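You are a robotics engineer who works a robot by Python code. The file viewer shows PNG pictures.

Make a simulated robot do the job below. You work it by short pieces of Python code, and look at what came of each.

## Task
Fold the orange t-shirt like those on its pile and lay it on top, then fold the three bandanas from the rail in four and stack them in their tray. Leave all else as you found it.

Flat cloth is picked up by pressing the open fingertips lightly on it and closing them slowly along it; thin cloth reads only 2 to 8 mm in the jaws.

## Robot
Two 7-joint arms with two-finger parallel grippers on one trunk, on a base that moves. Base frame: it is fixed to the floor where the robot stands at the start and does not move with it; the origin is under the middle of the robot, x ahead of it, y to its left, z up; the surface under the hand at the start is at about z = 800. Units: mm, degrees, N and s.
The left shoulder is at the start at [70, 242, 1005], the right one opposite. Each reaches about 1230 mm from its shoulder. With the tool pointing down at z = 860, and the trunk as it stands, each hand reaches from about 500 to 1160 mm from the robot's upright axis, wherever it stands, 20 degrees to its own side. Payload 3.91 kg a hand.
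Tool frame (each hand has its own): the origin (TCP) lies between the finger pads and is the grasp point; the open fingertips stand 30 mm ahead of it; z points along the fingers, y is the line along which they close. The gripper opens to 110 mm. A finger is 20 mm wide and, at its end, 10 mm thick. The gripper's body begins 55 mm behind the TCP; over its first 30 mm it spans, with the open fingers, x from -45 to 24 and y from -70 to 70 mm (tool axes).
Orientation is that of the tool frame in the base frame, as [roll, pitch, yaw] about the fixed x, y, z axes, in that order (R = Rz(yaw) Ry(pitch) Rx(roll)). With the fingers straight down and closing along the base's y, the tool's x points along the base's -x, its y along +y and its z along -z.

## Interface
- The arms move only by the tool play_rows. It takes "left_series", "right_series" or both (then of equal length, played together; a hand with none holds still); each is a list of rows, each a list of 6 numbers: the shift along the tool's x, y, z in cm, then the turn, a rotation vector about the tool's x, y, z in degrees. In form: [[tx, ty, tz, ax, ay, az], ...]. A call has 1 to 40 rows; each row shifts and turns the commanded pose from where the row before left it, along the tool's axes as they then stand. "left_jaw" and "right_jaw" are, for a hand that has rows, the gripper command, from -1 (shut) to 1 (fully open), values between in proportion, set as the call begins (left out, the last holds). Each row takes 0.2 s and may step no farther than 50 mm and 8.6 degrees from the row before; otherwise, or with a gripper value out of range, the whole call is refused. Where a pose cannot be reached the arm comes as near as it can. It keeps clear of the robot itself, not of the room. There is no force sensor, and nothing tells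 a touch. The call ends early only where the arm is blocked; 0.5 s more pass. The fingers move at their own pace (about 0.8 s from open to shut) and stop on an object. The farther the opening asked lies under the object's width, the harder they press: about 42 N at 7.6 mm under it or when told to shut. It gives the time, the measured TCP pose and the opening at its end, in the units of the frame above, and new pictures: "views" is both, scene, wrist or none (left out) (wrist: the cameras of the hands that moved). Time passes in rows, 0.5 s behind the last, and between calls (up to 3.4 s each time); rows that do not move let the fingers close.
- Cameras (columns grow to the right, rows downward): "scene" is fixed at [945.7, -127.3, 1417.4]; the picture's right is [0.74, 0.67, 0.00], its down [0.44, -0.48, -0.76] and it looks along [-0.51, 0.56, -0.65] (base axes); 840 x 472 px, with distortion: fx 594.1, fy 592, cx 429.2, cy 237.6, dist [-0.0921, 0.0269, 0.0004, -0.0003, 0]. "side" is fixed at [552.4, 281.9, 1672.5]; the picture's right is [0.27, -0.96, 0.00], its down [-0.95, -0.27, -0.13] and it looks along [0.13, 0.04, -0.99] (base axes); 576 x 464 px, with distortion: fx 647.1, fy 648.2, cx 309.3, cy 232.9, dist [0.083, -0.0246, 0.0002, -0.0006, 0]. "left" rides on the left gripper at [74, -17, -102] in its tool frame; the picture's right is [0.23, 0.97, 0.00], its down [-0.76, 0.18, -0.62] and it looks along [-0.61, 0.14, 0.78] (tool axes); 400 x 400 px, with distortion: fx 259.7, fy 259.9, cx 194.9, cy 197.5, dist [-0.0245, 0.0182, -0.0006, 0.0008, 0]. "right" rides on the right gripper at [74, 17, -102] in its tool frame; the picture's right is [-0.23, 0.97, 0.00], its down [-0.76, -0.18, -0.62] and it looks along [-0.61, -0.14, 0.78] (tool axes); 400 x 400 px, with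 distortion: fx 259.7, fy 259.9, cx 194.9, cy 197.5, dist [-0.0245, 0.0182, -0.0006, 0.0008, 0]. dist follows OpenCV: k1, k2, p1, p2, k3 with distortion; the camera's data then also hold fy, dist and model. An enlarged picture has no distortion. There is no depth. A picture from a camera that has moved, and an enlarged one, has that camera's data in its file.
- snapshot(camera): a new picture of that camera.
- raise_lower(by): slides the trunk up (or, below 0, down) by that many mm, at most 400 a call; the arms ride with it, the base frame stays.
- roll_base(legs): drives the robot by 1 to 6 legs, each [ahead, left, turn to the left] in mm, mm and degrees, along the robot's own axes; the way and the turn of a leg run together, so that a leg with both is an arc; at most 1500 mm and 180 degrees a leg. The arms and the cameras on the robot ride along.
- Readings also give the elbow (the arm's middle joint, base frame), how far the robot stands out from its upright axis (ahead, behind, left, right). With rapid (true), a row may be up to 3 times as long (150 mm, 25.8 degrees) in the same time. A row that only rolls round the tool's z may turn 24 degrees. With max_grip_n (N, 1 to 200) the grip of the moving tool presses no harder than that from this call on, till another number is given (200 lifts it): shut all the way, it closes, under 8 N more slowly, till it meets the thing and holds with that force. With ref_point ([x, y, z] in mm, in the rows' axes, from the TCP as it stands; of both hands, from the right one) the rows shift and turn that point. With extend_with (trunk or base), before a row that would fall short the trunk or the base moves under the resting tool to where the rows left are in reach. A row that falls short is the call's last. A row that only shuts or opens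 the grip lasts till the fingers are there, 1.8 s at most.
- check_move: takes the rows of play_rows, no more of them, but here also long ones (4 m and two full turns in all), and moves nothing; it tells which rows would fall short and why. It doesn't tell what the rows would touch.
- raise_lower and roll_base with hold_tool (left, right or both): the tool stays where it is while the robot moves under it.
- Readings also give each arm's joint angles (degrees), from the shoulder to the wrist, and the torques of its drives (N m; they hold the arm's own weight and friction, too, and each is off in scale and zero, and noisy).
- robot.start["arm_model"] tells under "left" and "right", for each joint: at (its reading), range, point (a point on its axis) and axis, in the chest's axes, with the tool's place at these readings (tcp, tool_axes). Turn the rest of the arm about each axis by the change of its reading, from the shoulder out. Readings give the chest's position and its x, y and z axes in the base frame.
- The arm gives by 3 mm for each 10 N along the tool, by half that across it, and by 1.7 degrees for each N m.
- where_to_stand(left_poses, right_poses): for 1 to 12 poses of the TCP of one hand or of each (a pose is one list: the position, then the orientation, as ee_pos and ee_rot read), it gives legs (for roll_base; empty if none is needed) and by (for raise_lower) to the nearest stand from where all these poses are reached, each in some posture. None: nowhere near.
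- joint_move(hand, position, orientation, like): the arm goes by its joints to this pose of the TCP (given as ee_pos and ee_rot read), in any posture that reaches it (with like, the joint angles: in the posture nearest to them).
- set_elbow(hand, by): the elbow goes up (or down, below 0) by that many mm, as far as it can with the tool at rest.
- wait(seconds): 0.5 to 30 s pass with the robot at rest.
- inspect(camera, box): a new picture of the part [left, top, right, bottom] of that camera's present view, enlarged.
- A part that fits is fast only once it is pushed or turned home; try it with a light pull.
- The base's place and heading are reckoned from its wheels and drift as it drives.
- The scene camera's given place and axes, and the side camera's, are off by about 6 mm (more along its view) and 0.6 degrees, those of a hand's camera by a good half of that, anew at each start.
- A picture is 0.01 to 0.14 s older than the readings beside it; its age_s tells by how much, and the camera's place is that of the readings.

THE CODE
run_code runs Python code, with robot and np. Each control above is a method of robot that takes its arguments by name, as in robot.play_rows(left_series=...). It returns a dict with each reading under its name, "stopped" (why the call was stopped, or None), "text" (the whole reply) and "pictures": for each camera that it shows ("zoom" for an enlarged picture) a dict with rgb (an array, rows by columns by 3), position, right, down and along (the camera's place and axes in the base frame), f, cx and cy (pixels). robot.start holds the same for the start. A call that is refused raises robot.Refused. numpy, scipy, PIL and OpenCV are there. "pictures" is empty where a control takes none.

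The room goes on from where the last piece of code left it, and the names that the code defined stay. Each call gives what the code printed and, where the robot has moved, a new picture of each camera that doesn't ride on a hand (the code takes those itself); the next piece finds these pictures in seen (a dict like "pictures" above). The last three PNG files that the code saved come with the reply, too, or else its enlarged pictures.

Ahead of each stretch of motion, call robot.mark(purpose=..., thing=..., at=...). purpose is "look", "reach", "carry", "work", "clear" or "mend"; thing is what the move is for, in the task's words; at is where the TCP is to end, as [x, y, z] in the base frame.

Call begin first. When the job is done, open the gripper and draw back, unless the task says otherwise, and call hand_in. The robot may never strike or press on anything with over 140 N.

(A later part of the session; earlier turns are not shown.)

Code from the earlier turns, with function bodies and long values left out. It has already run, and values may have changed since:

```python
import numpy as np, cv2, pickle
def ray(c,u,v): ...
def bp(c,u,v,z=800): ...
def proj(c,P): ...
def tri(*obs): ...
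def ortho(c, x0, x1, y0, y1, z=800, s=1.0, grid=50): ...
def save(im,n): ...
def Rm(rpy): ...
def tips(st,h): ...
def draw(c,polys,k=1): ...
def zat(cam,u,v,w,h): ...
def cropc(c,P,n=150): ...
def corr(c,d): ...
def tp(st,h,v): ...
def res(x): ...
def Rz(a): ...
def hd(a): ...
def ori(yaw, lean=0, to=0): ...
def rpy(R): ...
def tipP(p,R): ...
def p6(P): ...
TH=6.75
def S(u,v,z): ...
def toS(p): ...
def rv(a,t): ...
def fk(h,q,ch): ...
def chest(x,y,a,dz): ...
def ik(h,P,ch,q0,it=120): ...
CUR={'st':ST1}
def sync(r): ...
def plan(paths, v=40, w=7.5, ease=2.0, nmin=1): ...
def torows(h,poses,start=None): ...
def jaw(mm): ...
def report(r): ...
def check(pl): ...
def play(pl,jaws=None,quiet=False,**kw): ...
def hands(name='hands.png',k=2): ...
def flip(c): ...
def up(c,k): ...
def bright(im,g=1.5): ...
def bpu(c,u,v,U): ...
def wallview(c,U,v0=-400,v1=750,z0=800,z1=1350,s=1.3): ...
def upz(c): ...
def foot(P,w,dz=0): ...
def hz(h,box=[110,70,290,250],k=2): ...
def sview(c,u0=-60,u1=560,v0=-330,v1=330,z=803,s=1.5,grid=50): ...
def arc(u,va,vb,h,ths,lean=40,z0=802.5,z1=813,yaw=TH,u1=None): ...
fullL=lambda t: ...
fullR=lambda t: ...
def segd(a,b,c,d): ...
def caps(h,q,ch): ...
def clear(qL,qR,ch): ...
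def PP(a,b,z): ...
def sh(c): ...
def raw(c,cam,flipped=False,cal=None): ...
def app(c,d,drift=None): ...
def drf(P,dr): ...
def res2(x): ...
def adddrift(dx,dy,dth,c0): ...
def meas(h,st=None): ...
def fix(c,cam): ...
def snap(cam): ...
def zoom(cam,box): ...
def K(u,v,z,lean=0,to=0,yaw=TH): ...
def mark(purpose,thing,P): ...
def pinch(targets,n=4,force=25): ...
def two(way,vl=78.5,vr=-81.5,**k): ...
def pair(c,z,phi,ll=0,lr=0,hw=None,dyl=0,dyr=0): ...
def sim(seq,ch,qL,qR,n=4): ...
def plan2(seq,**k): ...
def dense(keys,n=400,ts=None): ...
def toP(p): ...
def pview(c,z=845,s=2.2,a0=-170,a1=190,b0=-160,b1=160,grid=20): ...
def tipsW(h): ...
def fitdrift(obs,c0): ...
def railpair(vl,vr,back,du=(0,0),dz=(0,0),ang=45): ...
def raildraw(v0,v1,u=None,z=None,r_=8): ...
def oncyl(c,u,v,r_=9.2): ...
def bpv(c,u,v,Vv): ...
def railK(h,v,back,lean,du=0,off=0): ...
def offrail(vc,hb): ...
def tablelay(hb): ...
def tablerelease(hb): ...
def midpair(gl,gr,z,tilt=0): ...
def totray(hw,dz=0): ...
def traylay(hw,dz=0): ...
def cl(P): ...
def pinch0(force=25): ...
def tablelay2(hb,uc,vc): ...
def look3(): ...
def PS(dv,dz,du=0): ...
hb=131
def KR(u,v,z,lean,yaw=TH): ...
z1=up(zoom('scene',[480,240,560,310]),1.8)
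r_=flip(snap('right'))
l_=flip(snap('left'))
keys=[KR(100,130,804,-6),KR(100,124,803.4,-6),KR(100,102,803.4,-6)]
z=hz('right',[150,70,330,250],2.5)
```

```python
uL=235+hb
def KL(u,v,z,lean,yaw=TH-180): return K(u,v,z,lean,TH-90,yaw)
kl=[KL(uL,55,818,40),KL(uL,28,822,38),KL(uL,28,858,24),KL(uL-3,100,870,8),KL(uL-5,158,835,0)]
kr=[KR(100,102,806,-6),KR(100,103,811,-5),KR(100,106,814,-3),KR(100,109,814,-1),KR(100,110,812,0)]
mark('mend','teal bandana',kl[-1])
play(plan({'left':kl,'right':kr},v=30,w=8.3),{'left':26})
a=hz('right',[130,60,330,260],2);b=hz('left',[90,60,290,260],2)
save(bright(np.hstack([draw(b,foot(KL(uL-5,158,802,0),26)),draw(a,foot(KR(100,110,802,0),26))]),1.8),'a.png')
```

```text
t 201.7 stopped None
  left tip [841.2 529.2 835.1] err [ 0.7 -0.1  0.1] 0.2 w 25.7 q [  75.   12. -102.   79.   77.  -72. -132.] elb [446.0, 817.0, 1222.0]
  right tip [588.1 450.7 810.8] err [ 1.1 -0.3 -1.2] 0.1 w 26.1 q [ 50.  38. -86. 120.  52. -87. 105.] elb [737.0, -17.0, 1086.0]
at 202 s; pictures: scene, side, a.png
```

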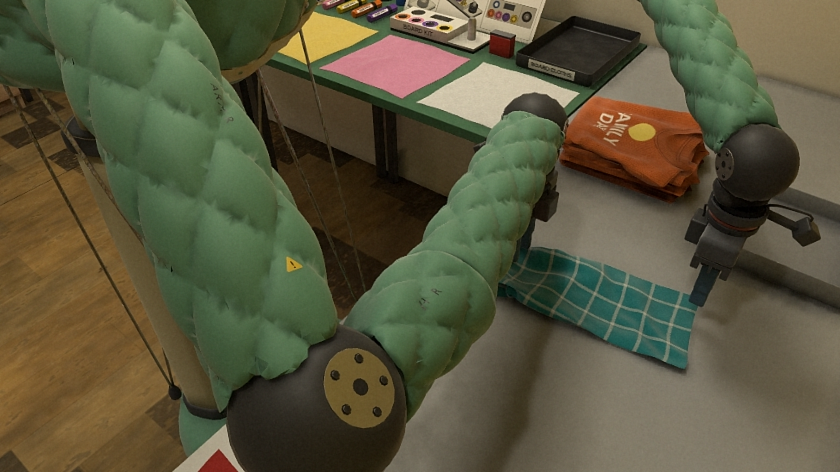

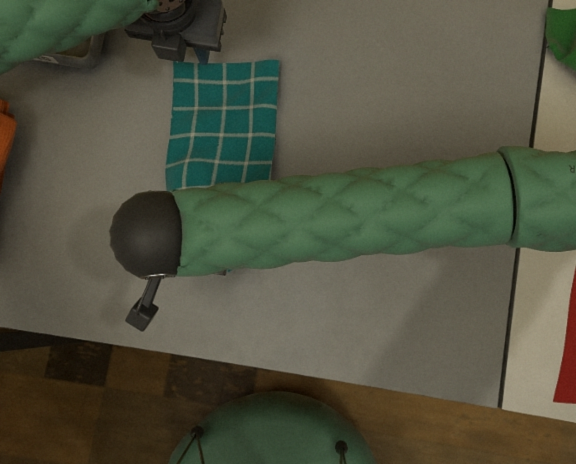

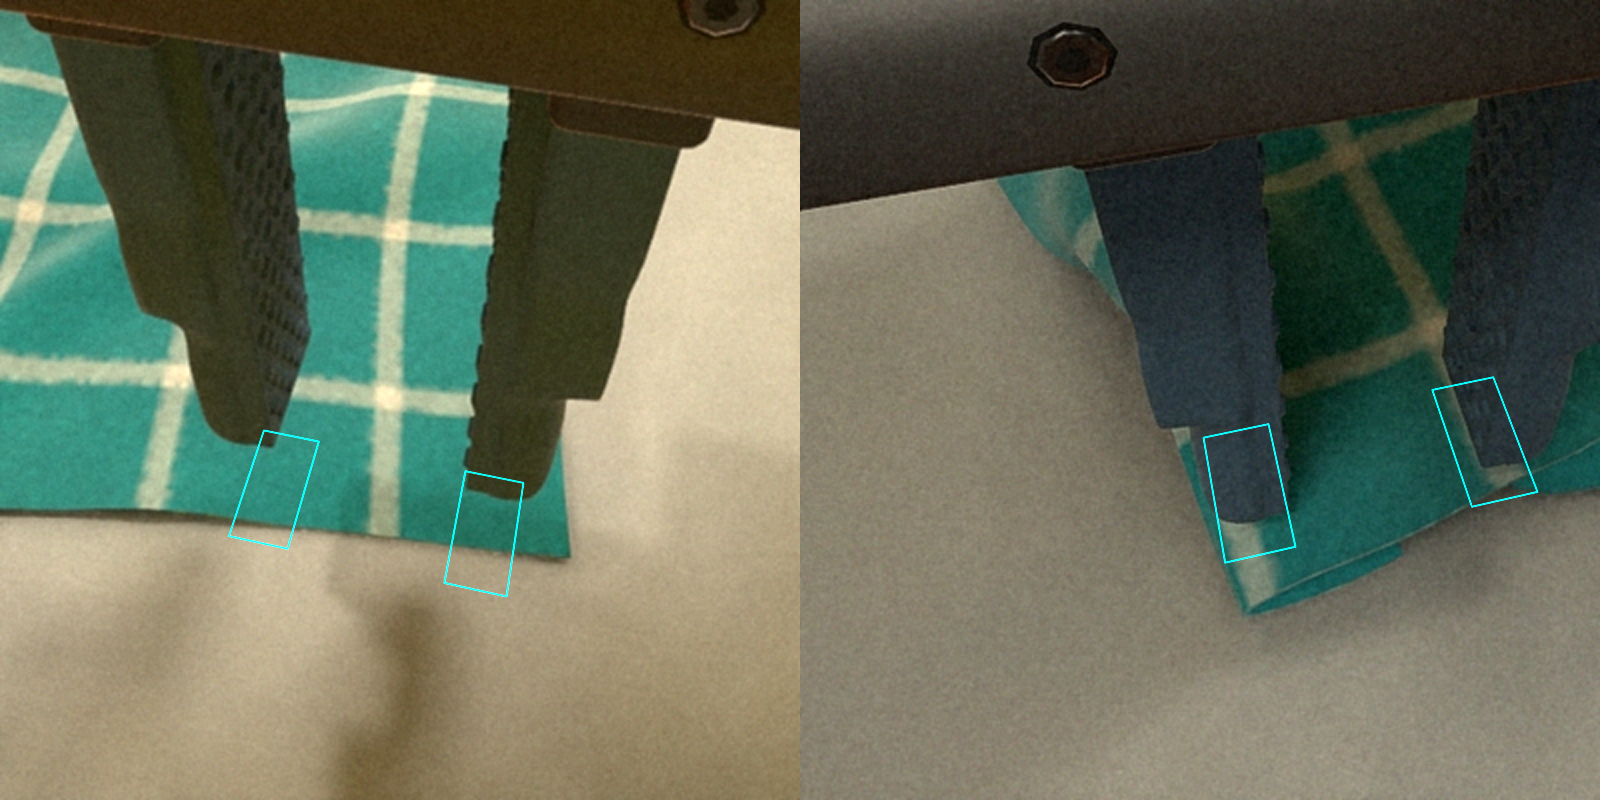

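```python
PL=lambda z:KL(350,164,z,0,TH-180+8);PR=lambda z:KR(101,110,z,0,TH+9)
play(plan({'left':[PL(812),PL(801.2)],'right':[PR(811),PR(802.6)]},v=12,ease=1.5))
pinch({'left':PL(800.8),'right':PR(801.8)},n=3)
a=hz('right',[110,70,290,250],2);b=hz('left',[110,70,290,250],2)
save(bright(np.hstack([b['rgb'],a['rgb']]),1.8),'a.png')
```

```text
t 203.0 stopped None
  left tip [829.5 533.7 802.2] err [ 0.8 -0.3  1. ] 0.4 w 25.7 q [  73.   12. -103.   78.   76.  -71. -124.] elb [439.0, 817.0, 1205.0]
  right tip [589.6 450.6 802.5] err [ 1.7 -0.5 -0.1] 0.3 w 26.1 q [ 51.  39. -89. 119.  52. -85.  96.] elb [743.0, -14.0, 1095.1]
t 205.4 stopped None
  left tip [829.9 533.9 801.9] err [ 1.2 -0.1  1.1] 0.4 w 2.0 q [  73.   12. -103.   78.   75.  -71. -124.] elb [439.0, 816.0, 1204.0]
  right tip [588.9 450.4 802.4] err [ 1.  -0.5  0.6] 0.2 w 2.0 q [ 52.  38. -89. 119.  52. -85.  96.] elb [743.0, -13.0, 1095.0]
t 206.4 stopped None
  left tip [829.6 533.8 801.9] err [ 0.8 -0.1  1.1] 0.2 w 2.0 q [  72.   12. -103.   78.   75.  -70. -124.] elb [437.9, 817.0, 1204.0]
  right tip [589.4 450.8 802.3] err [ 1.5 -0.2  0.5] 0.2 w 1.6 q [ 51.  38. -89. 119.  52. -85.  96.] elb [743.0, -13.0, 1095.0]
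at 206 s; pictures: scene, side, a.png
```

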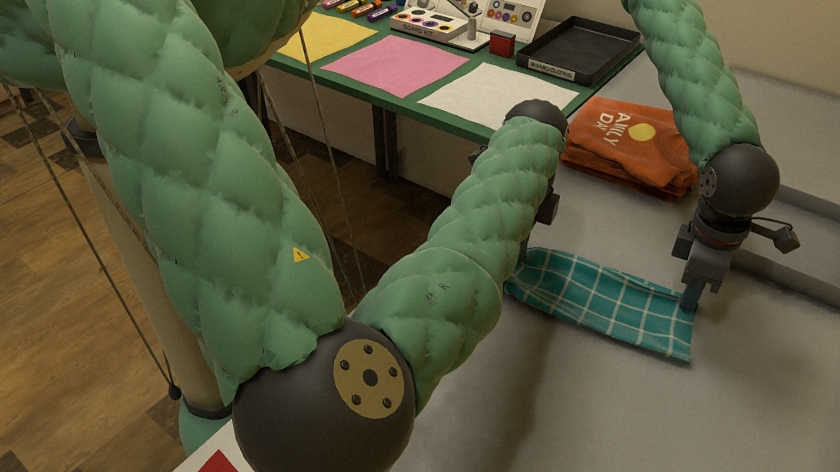

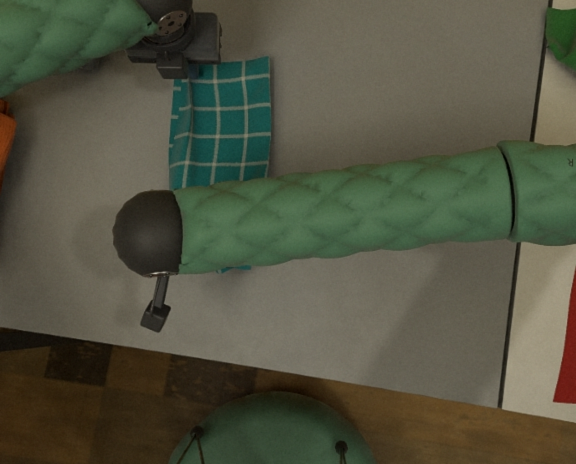

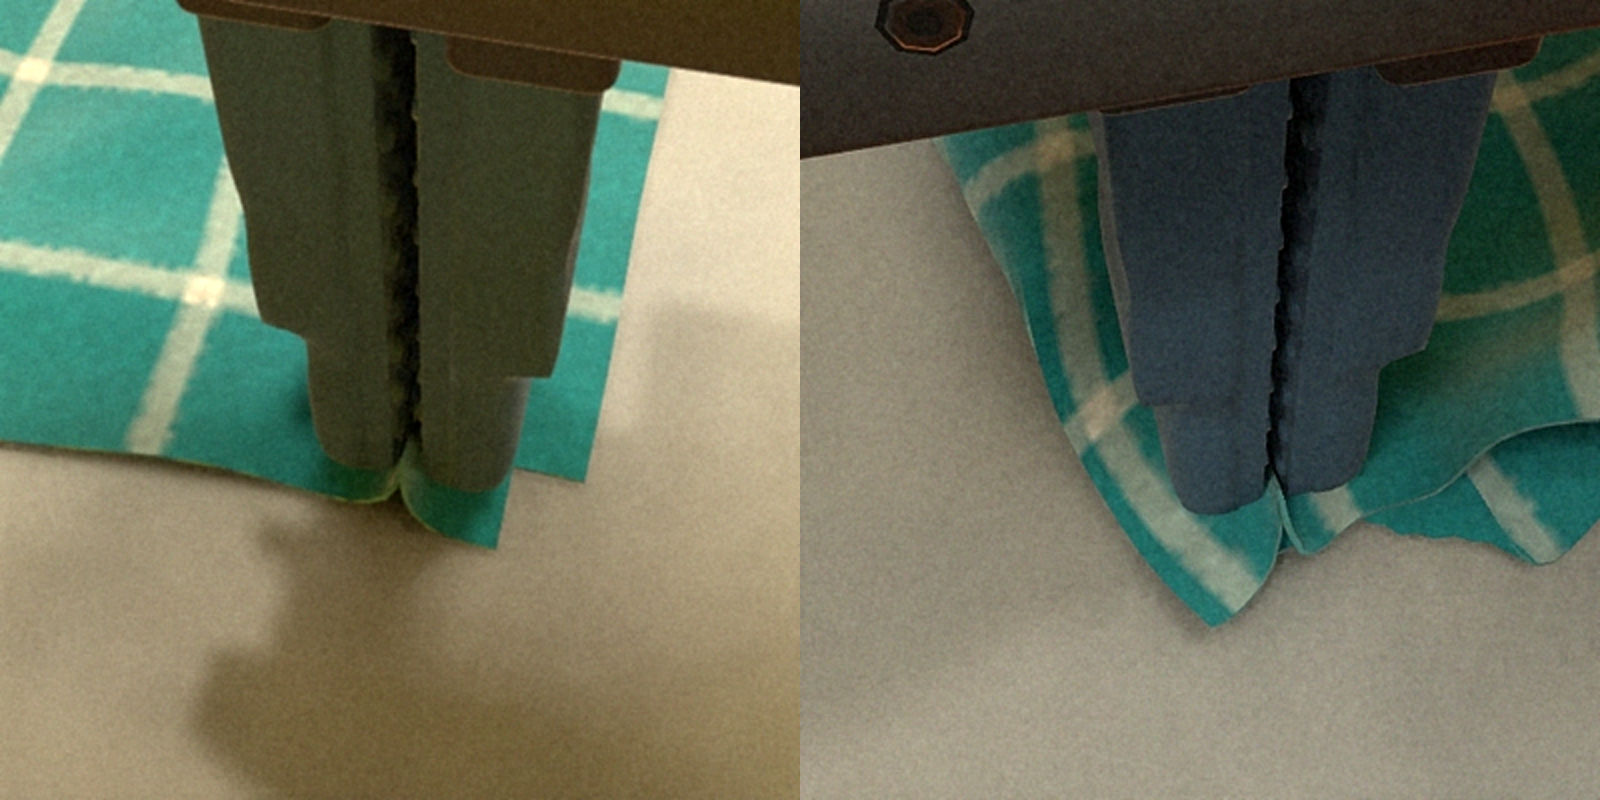

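```python
kl=[KL(351,156,850,0,TH-180+7),KL(355,135,970,0,TH-180+3),KL(357,135,1090,0,TH-180)]
kr=[KR(101,112,835,0,TH+8),KR(100,124,945,0,TH+3),KR(100,135,1062,0,TH)]
pl=plan({'left':kl,'right':kr},v=35,w=8)
c=check(pl)
if 'every row' in c['text']:
    mark('mend','teal bandana',kl[-1])
    play(pl)
    z1=up(zoom('scene',[520,60,840,330]),1.6);save(bright(z1['rgb'],1.8),'a.png')
    a=hz('right',[100,40,300,240],2);b=hz('left',[100,40,300,240],2)
    save(bright(np.hstack([b['rgb'],a['rgb']]),1.8),'b.png')
```

```text
11 rows: every row is in reach
t 209.5 stopped None
  left tip [ 839.9  505.6 1090.3] err [ 0.7 -0.4  0.3] 0.3 w 2.0 q [  89.   14.  -94.   90.   88.  -85. -126.] elb [452.0, 843.0, 1360.0]
  right tip [ 584.6  474.8 1060.7] err [ 0.7 -0.9 -1.3] 0.3 w 1.6 q [  68.   36.  -79.  131.   75. -100.  114.] elb [802.0, 40.0, 1211.0]
at 211 s; pictures: scene, side, a.png, b.png
```

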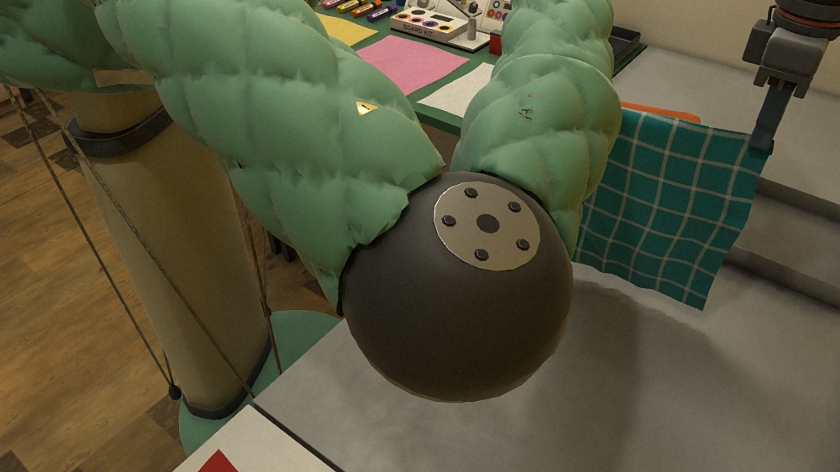

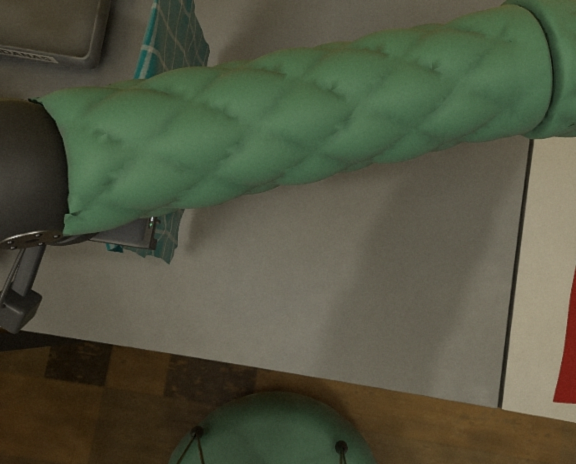

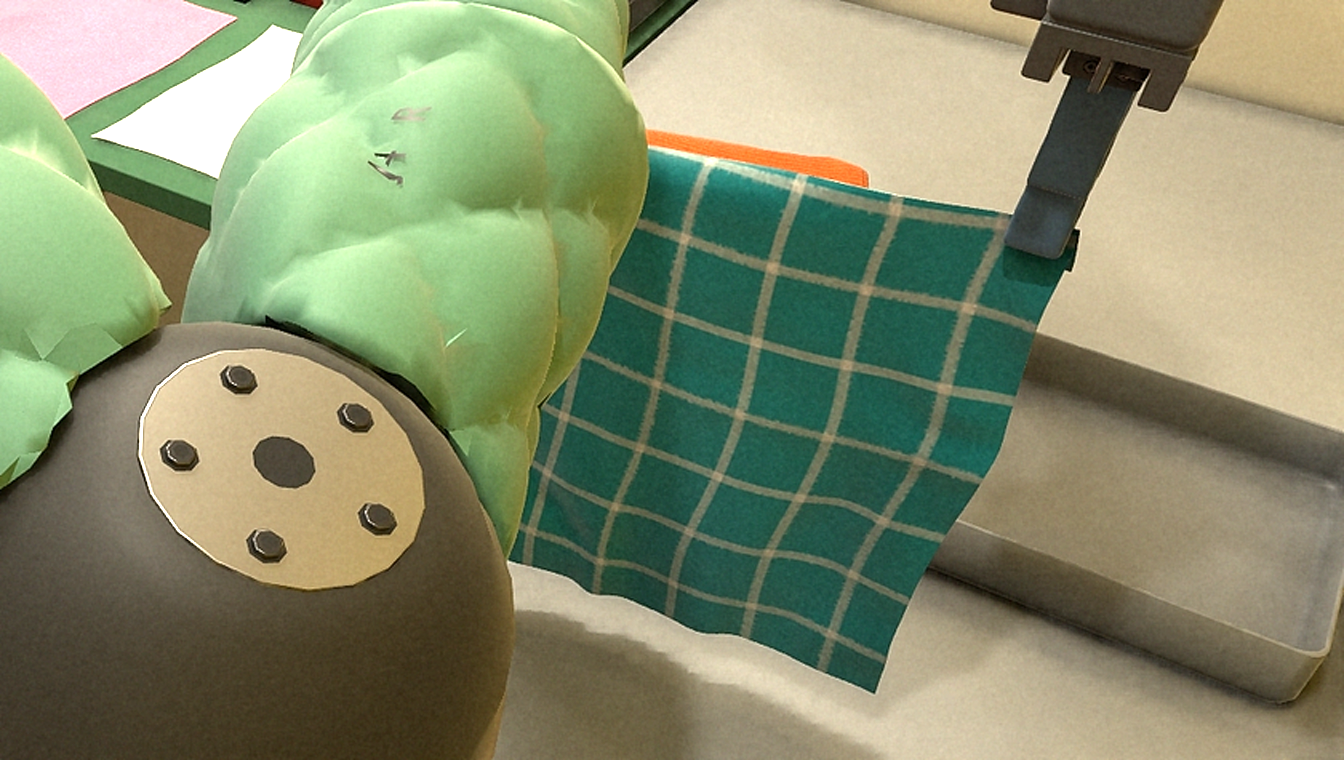

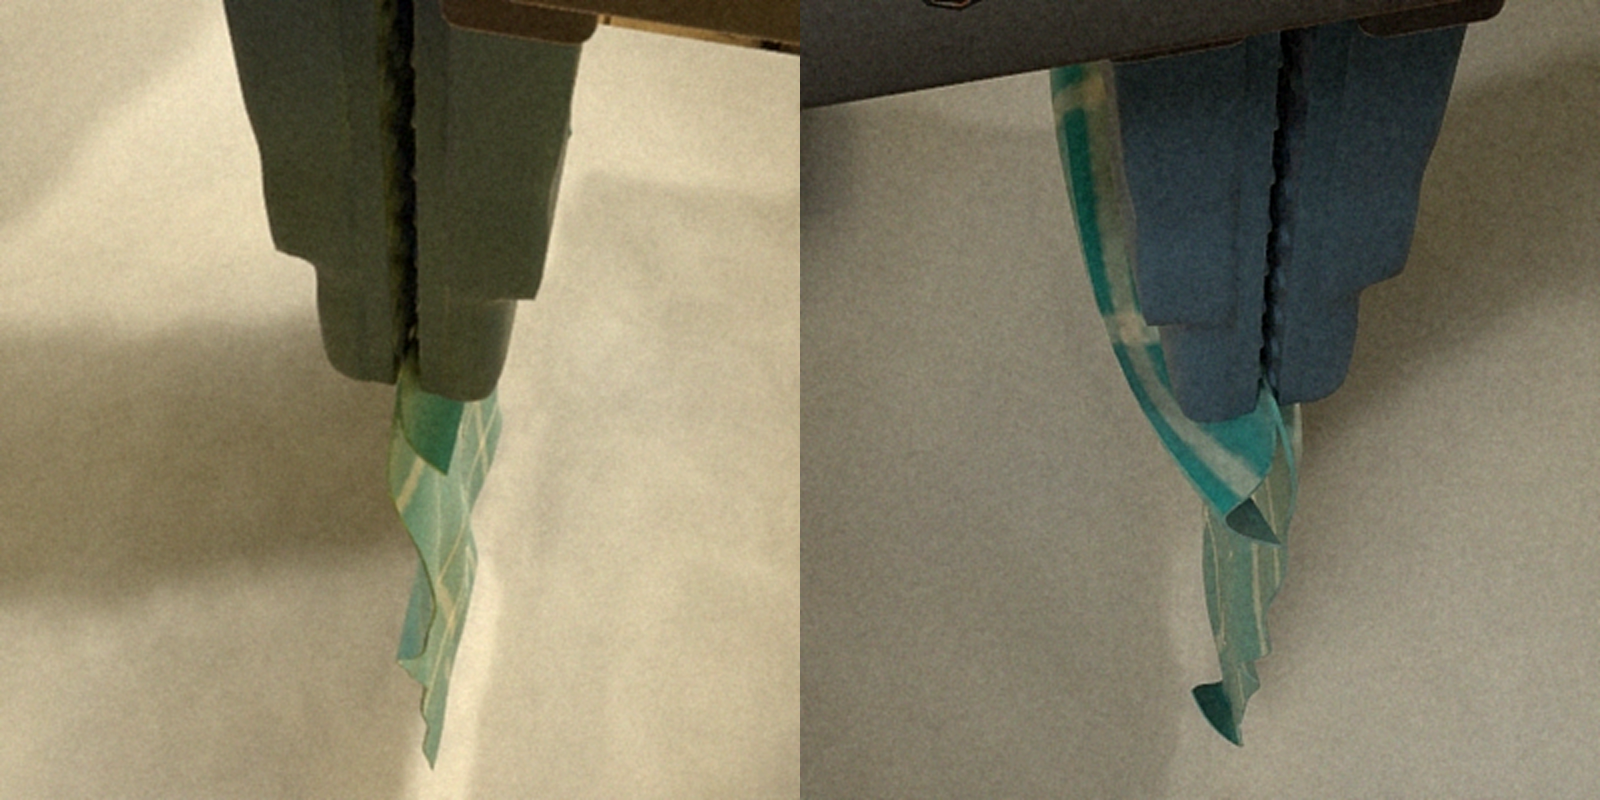

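```python
a0=hz('right',[170,85,250,165],1.8)
robot.wait(seconds=6)
a1=hz('right',[170,85,250,165],1.8)
save(bright(np.hstack([a0['rgb'],a1['rgb']]),2.0),'a.png')
z2=up(zoom('side',[95,215,190,275]),1.8);save(bright(z2['rgb'],1.6),'b.png')
```

```text
at 217 s; pictures: scene, side, a.png, b.png
```

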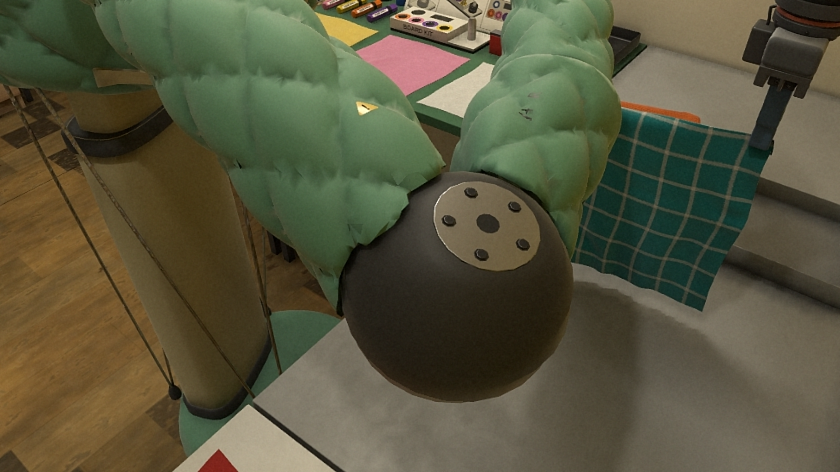

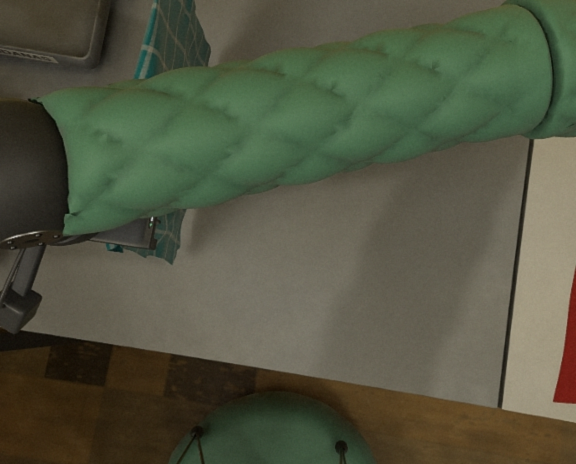

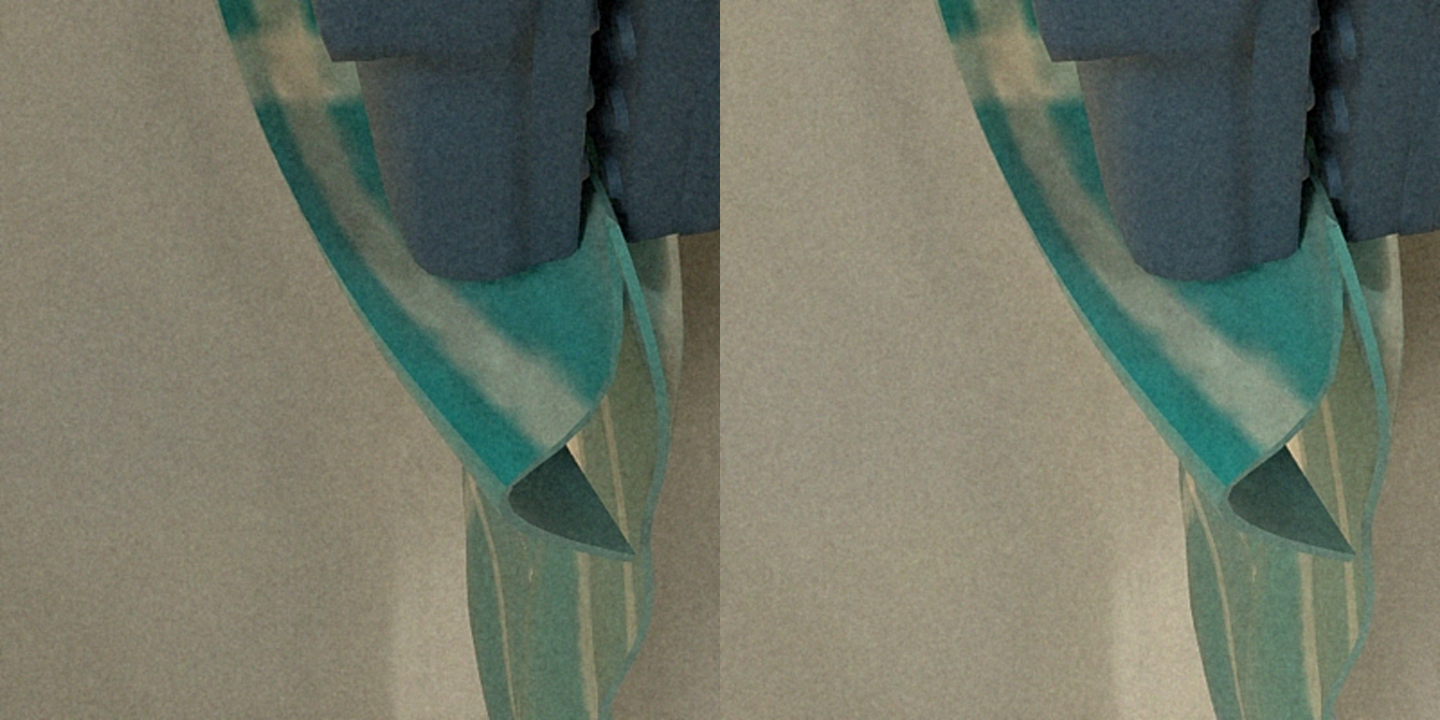

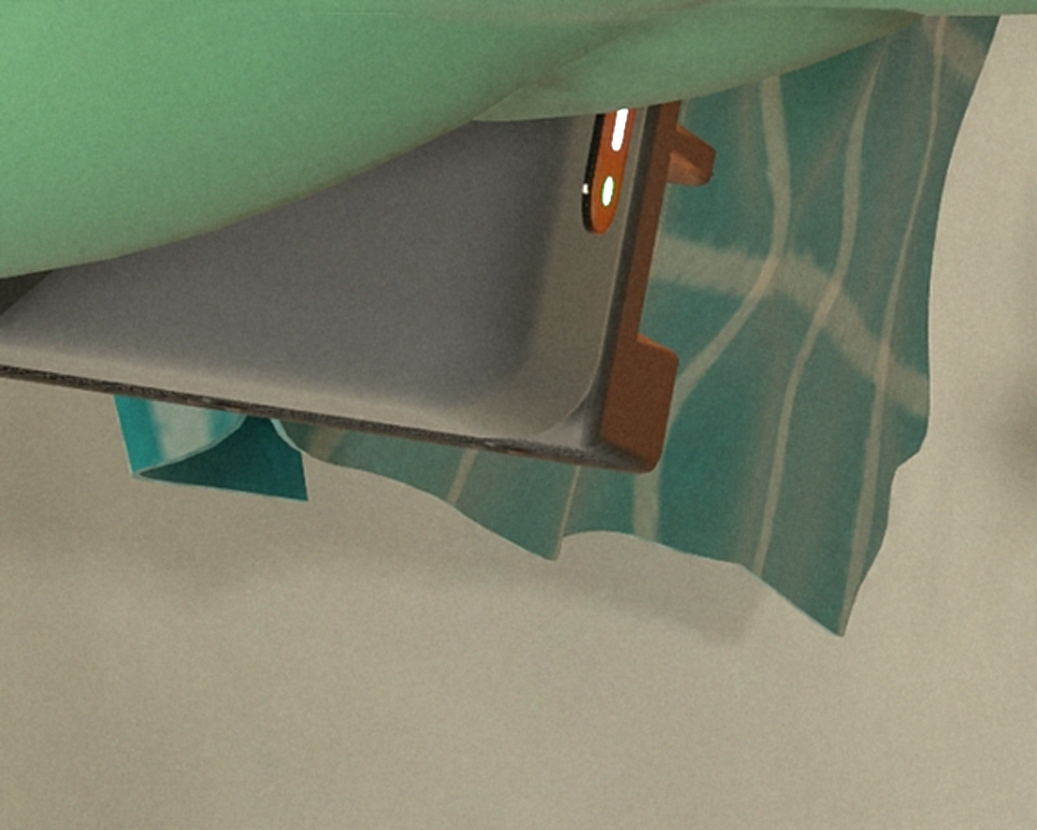

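```python
for k,(a,b) in {'hinge':((510,492),(135,475)),'tip':((633,553),(306,499))}.items():
    p,e=tri((a1,*a),(z2,*b));print(k,toS(p).round(1),e)
a=hz('right',[100,40,300,240],2)
p,e=tri((a,442,745),(z2,842,633));print('low',toS(p).round(1),e)
z1=up(zoom('scene',[520,60,840,330]),1.6)
for q in [(876,691),(822,668),(748,636),(670,612),(597,593),(525,565)]:
    print(q,bpv(z1,*q,135).round(1))
print(toS(meas('right')[0]))
```

```text
hinge [  77.4  143.  1062.6] [0.2, 0.2]
tip [  78.8  134.5 1042.4] [0.1, 0.1]
low [ 85.7 133.4 833.6] [1.5, 1.5]
(876, 691) [373.3 135.  837.6]
(822, 668) [346.8 135.  837.3]
(748, 636) [309.  135.  837.2]
(670, 612) [268.9 135.  830.8]
(597, 593) [229.9 135.  822.1]
(525, 565) [188.  135.  819.5]
[ 100.6  134.  1090.7]
at 217 s; pictures: 466_zoom.png, 467_zoom.png
```

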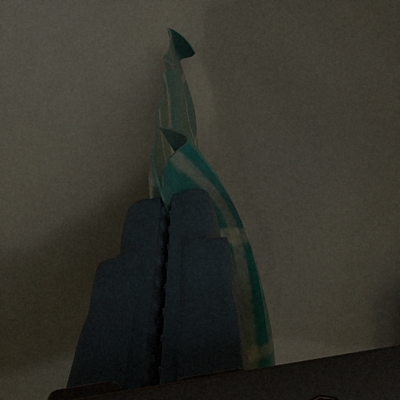

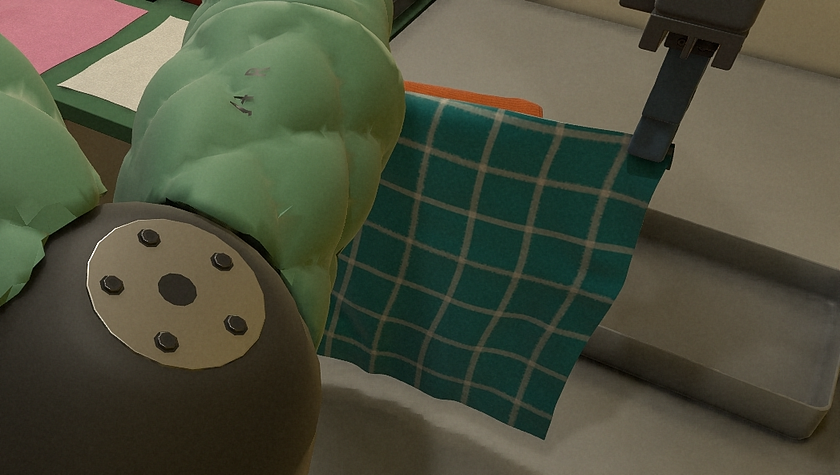

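```python
def LP(v,z,ll,lr,ang):
    # ang: direction of the sheet from the grips, 0 down, + toward +v
    a=np.radians(ang)
    return KL(357,v,z,ll),KR(99.5,v+28*np.sin(a),z-28*np.cos(a),lr)
seq=[LP(130,1058,10,10,0),LP(92,1040,18,18,8),LP(32,988,24,24,14),LP(-30,940,24,24,16),LP(-42,918,18,20,8),LP(-10,905,10,22,-20),LP(35,878,10,30,-50),LP(66,848,14,40,-70)]
pl=plan2(seq,v=30,w=8)
c=check(pl)
if 'every row' in c['text']:
    mark('work','teal bandana',seq[-1][0])
    play(pl)
    a=hz('right',[120,40,380,300],2);b=hz('left',[20,40,280,300],2)
    save(bright(np.hstack([b['rgb'],a['rgb']]),1.8),'a.png')
    sd=zoom('side',[150,40,370,310]);save(bright(sview(sd,50,400,-70,170,802,3,20),1.6),'b.png')
    z1=up(zoom('scene',[440,220,720,420]),1.6);save(bright(z1['rgb'],1.8),'c.png')
```

```text
16 rows: every row is in reach
t 221.1 stopped None
  left tip [848.1 437.  848. ] err [ 0.7 -0.4 -0. ] 0.3 w 2.0 q [  78.   -1. -109.   76.   74.  -81. -121.] elb [513.0, 724.0, 1250.0]
  right tip [595.1 380.  837.4] err [ 0.4 -1.  -1. ] 0.3 w 1.6 q [ 36.  62. -80. 130.  42. -38.  95.] elb [670.0, -231.0, 1144.0]
at 221 s; pictures: scene, side, a.png, b.png, c.png
```

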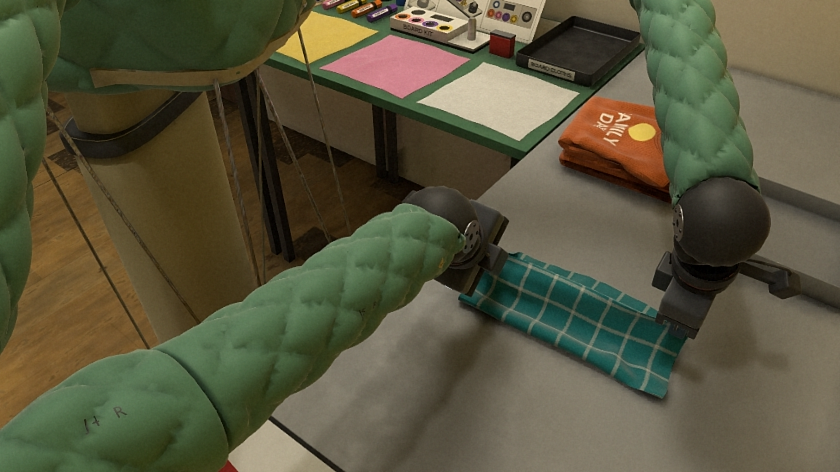

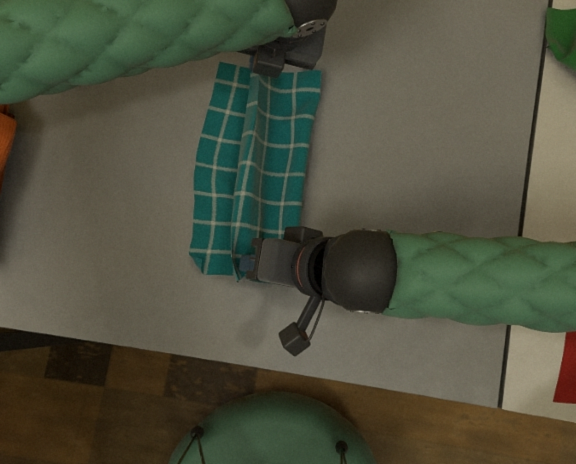

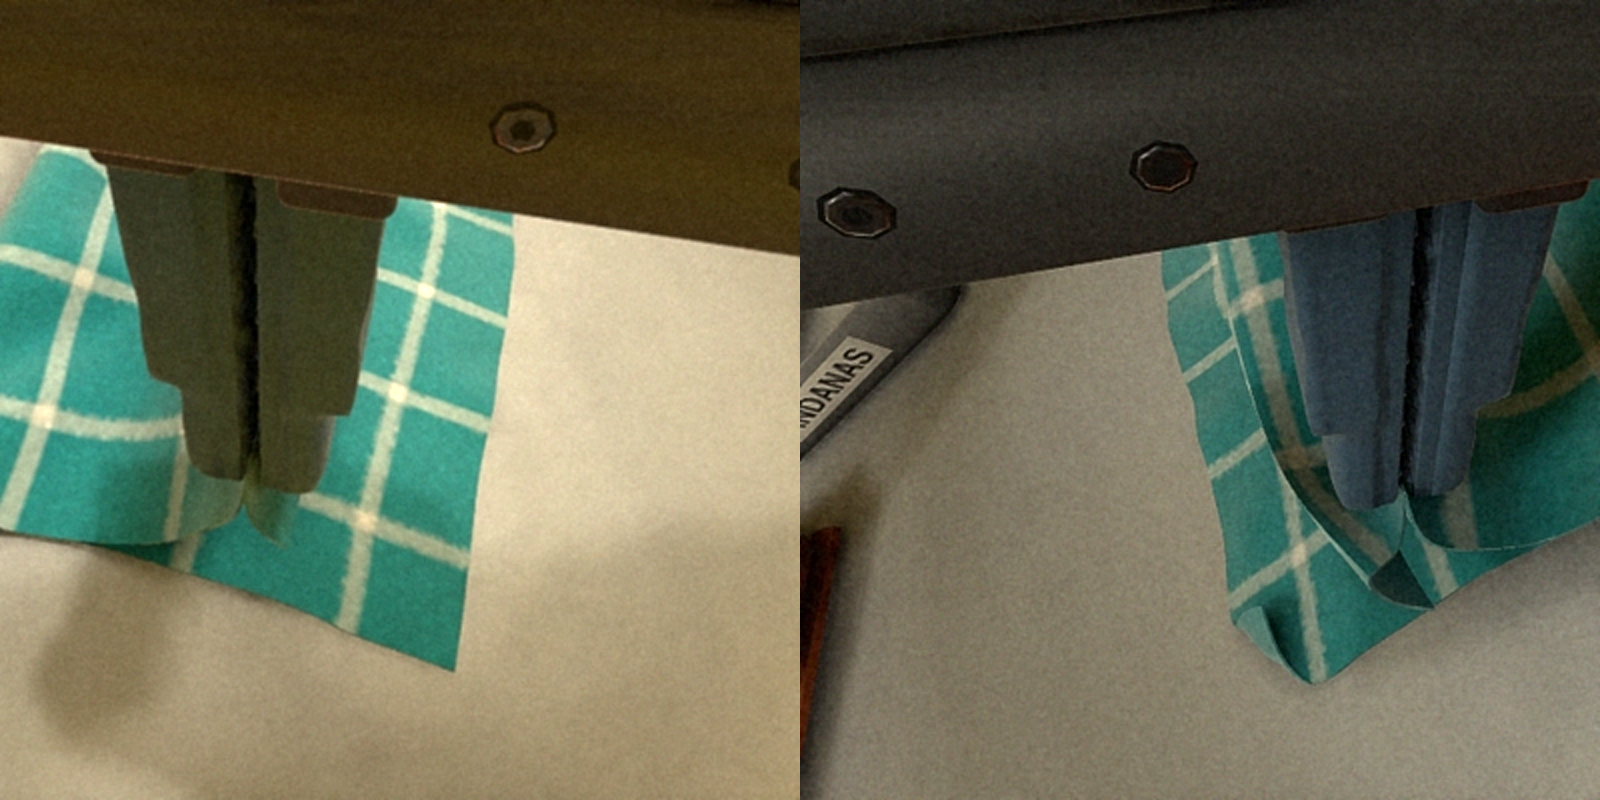

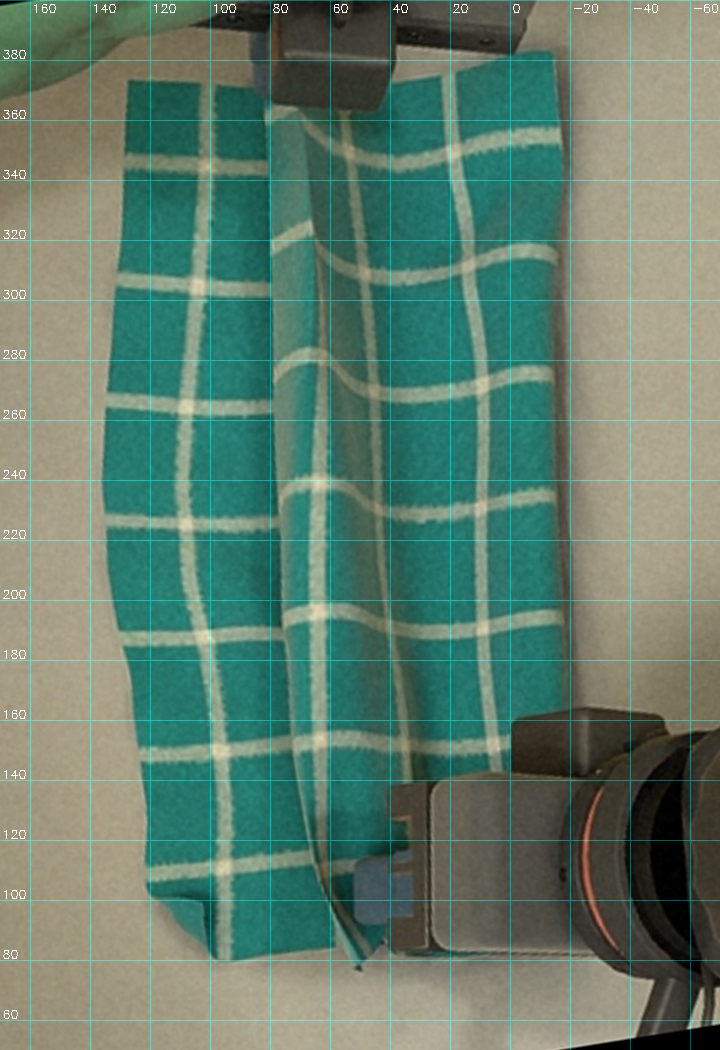

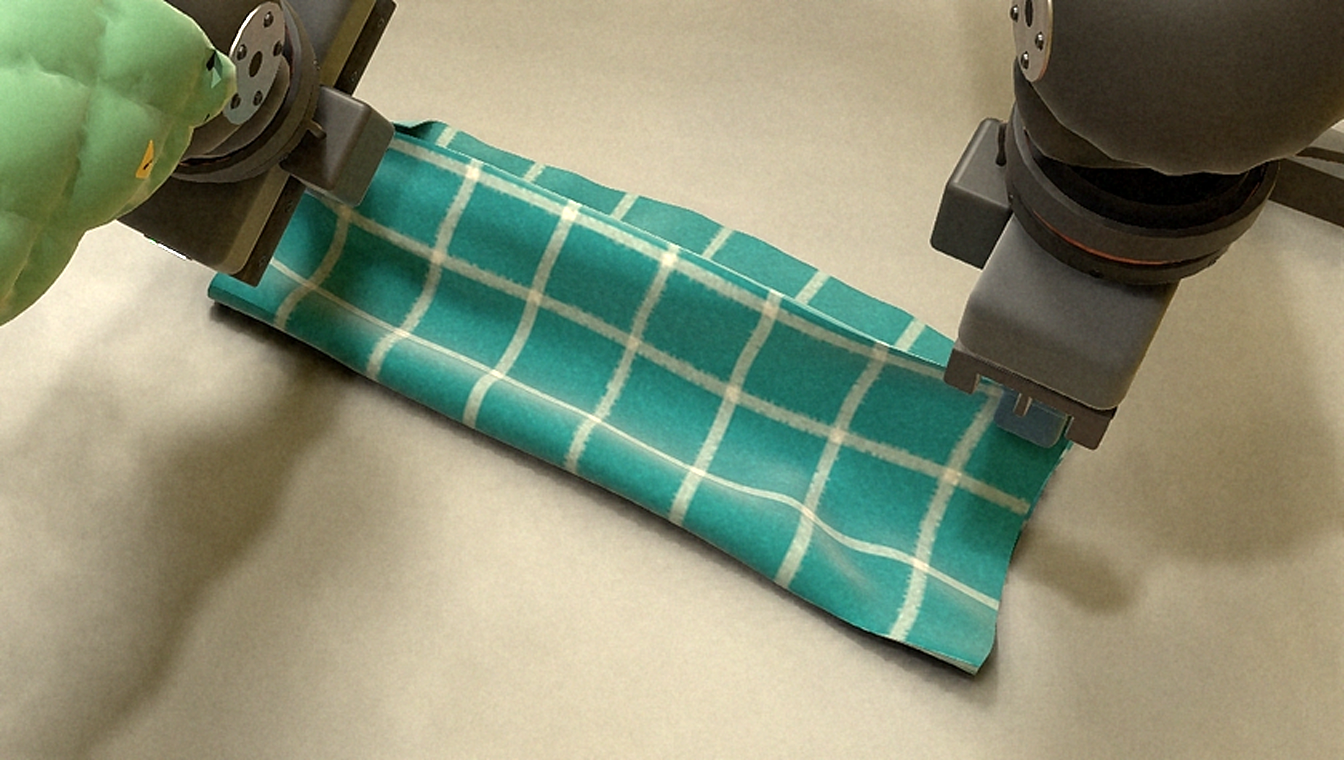

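```python
seq=[(KL(357,80,828,14),KR(99.5,57,826,44)),(KL(357,87,807,12),KR(99.5,63,814,44))]
play(plan2(seq,v=12,w=8,ease=1.5))
a=hz('right',[140,50,320,230],2);b=hz('left',[90,50,270,230],2)
save(bright(np.hstack([b['rgb'],a['rgb']]),1.8),'a.png')
sd=zoom('side',[150,40,370,310]);save(bright(sview(sd,50,400,-70,170,802,3,20),1.6),'b.png')
```

```text
t 222.9 stopped None
  left tip [845.6 457.6 806.9] err [ 0.7 -0.8 -0.1] 0.4 w 2.0 q [  75.    1. -109.   74.   72.  -78. -123.] elb [501.0, 734.0, 1224.0]
  right tip [592.6 403.1 812.8] err [ 0.7 -1.  -1.2] 0.3 w 1.6 q [ 35.  59. -80. 126.  40. -33.  95.] elb [667.0, -217.0, 1120.0]
at 223 s; pictures: scene, side, a.png, b.png
```

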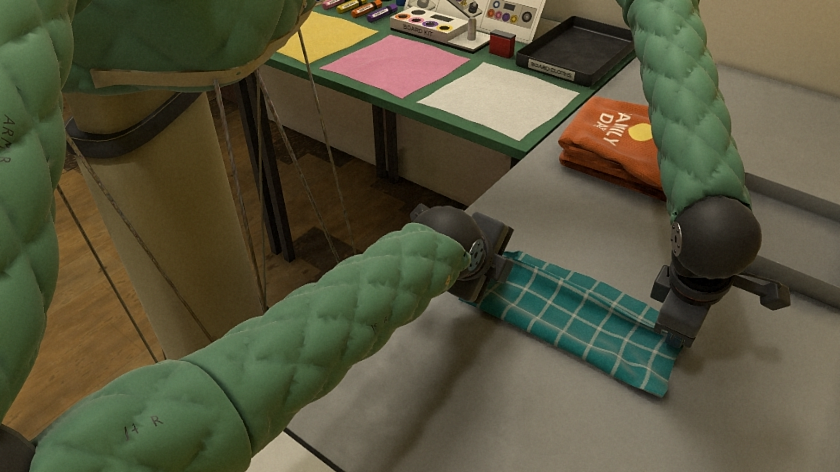

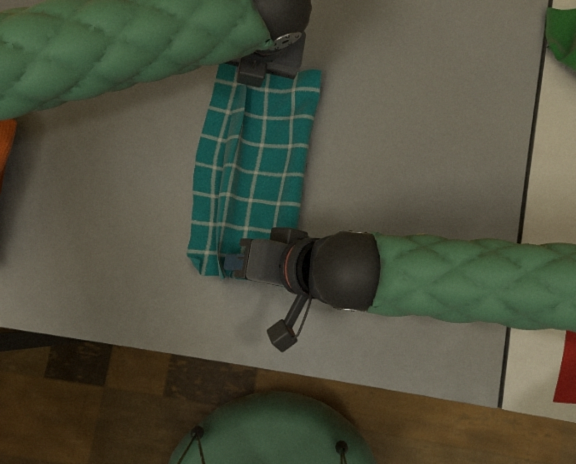

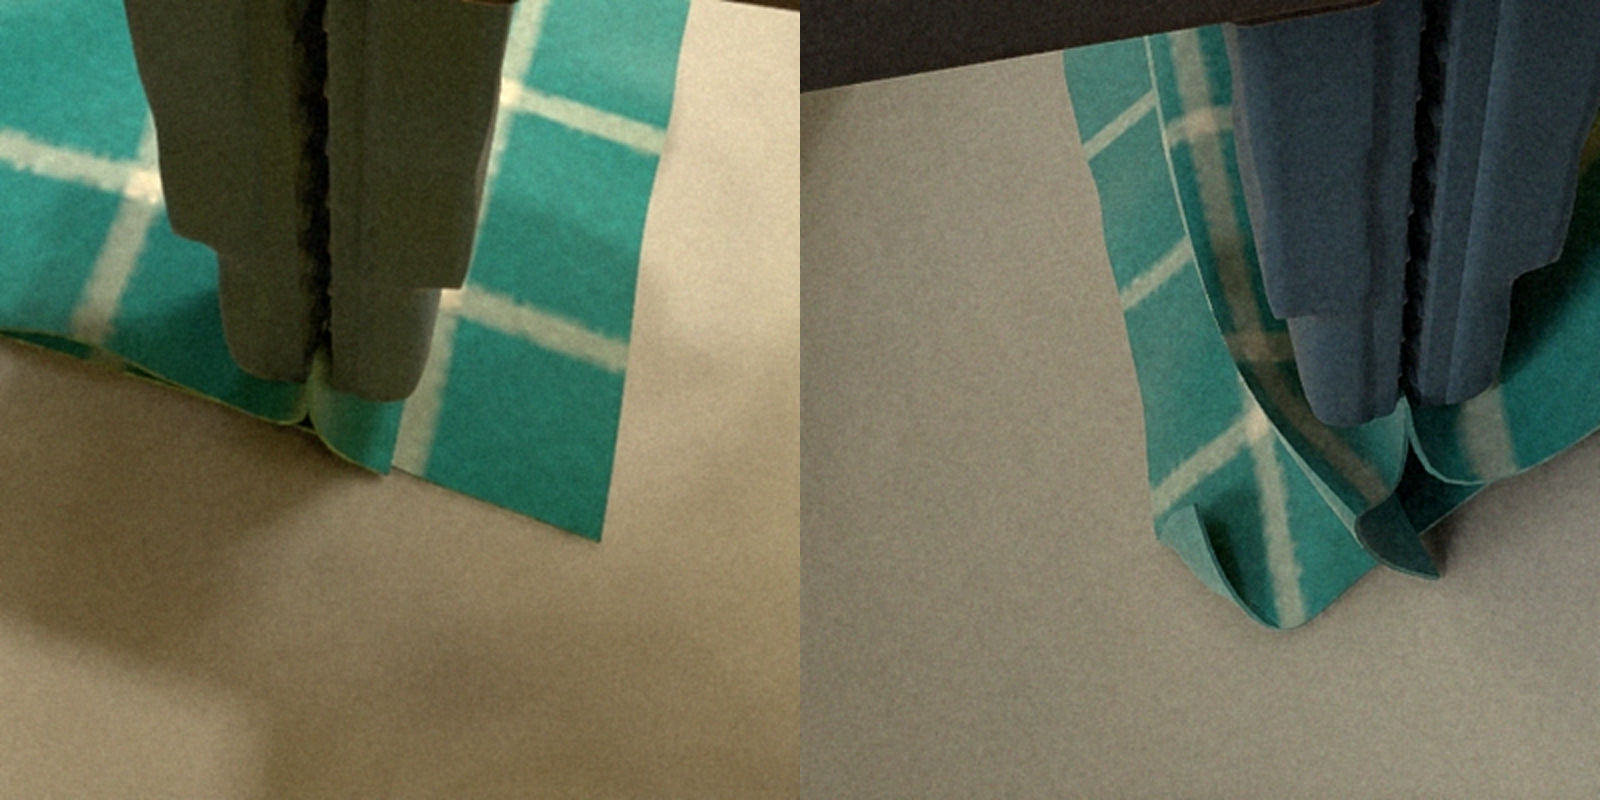

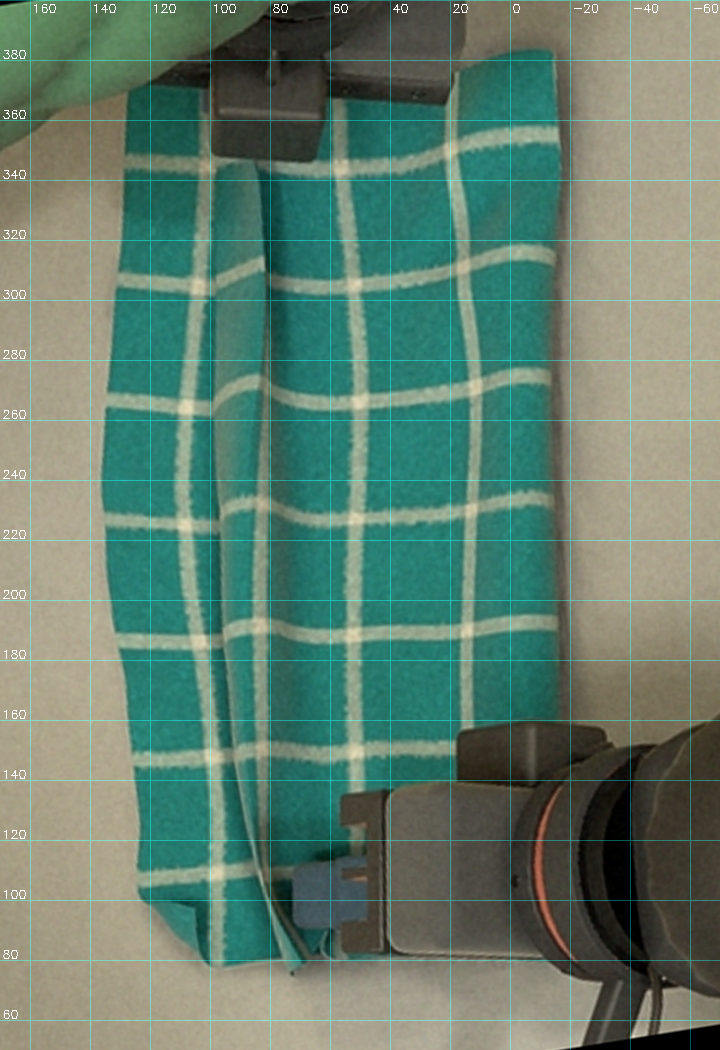

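```python
a=hz('right',[170,80,260,170],2)
z2=up(zoom('side',[180,240,260,295]),1.8)
save(bright(a['rgb'],2.0),'a.png');save(bright(z2['rgb'],1.8),'b.png')
```

```text
at 223 s; pictures: a.png, b.png
```

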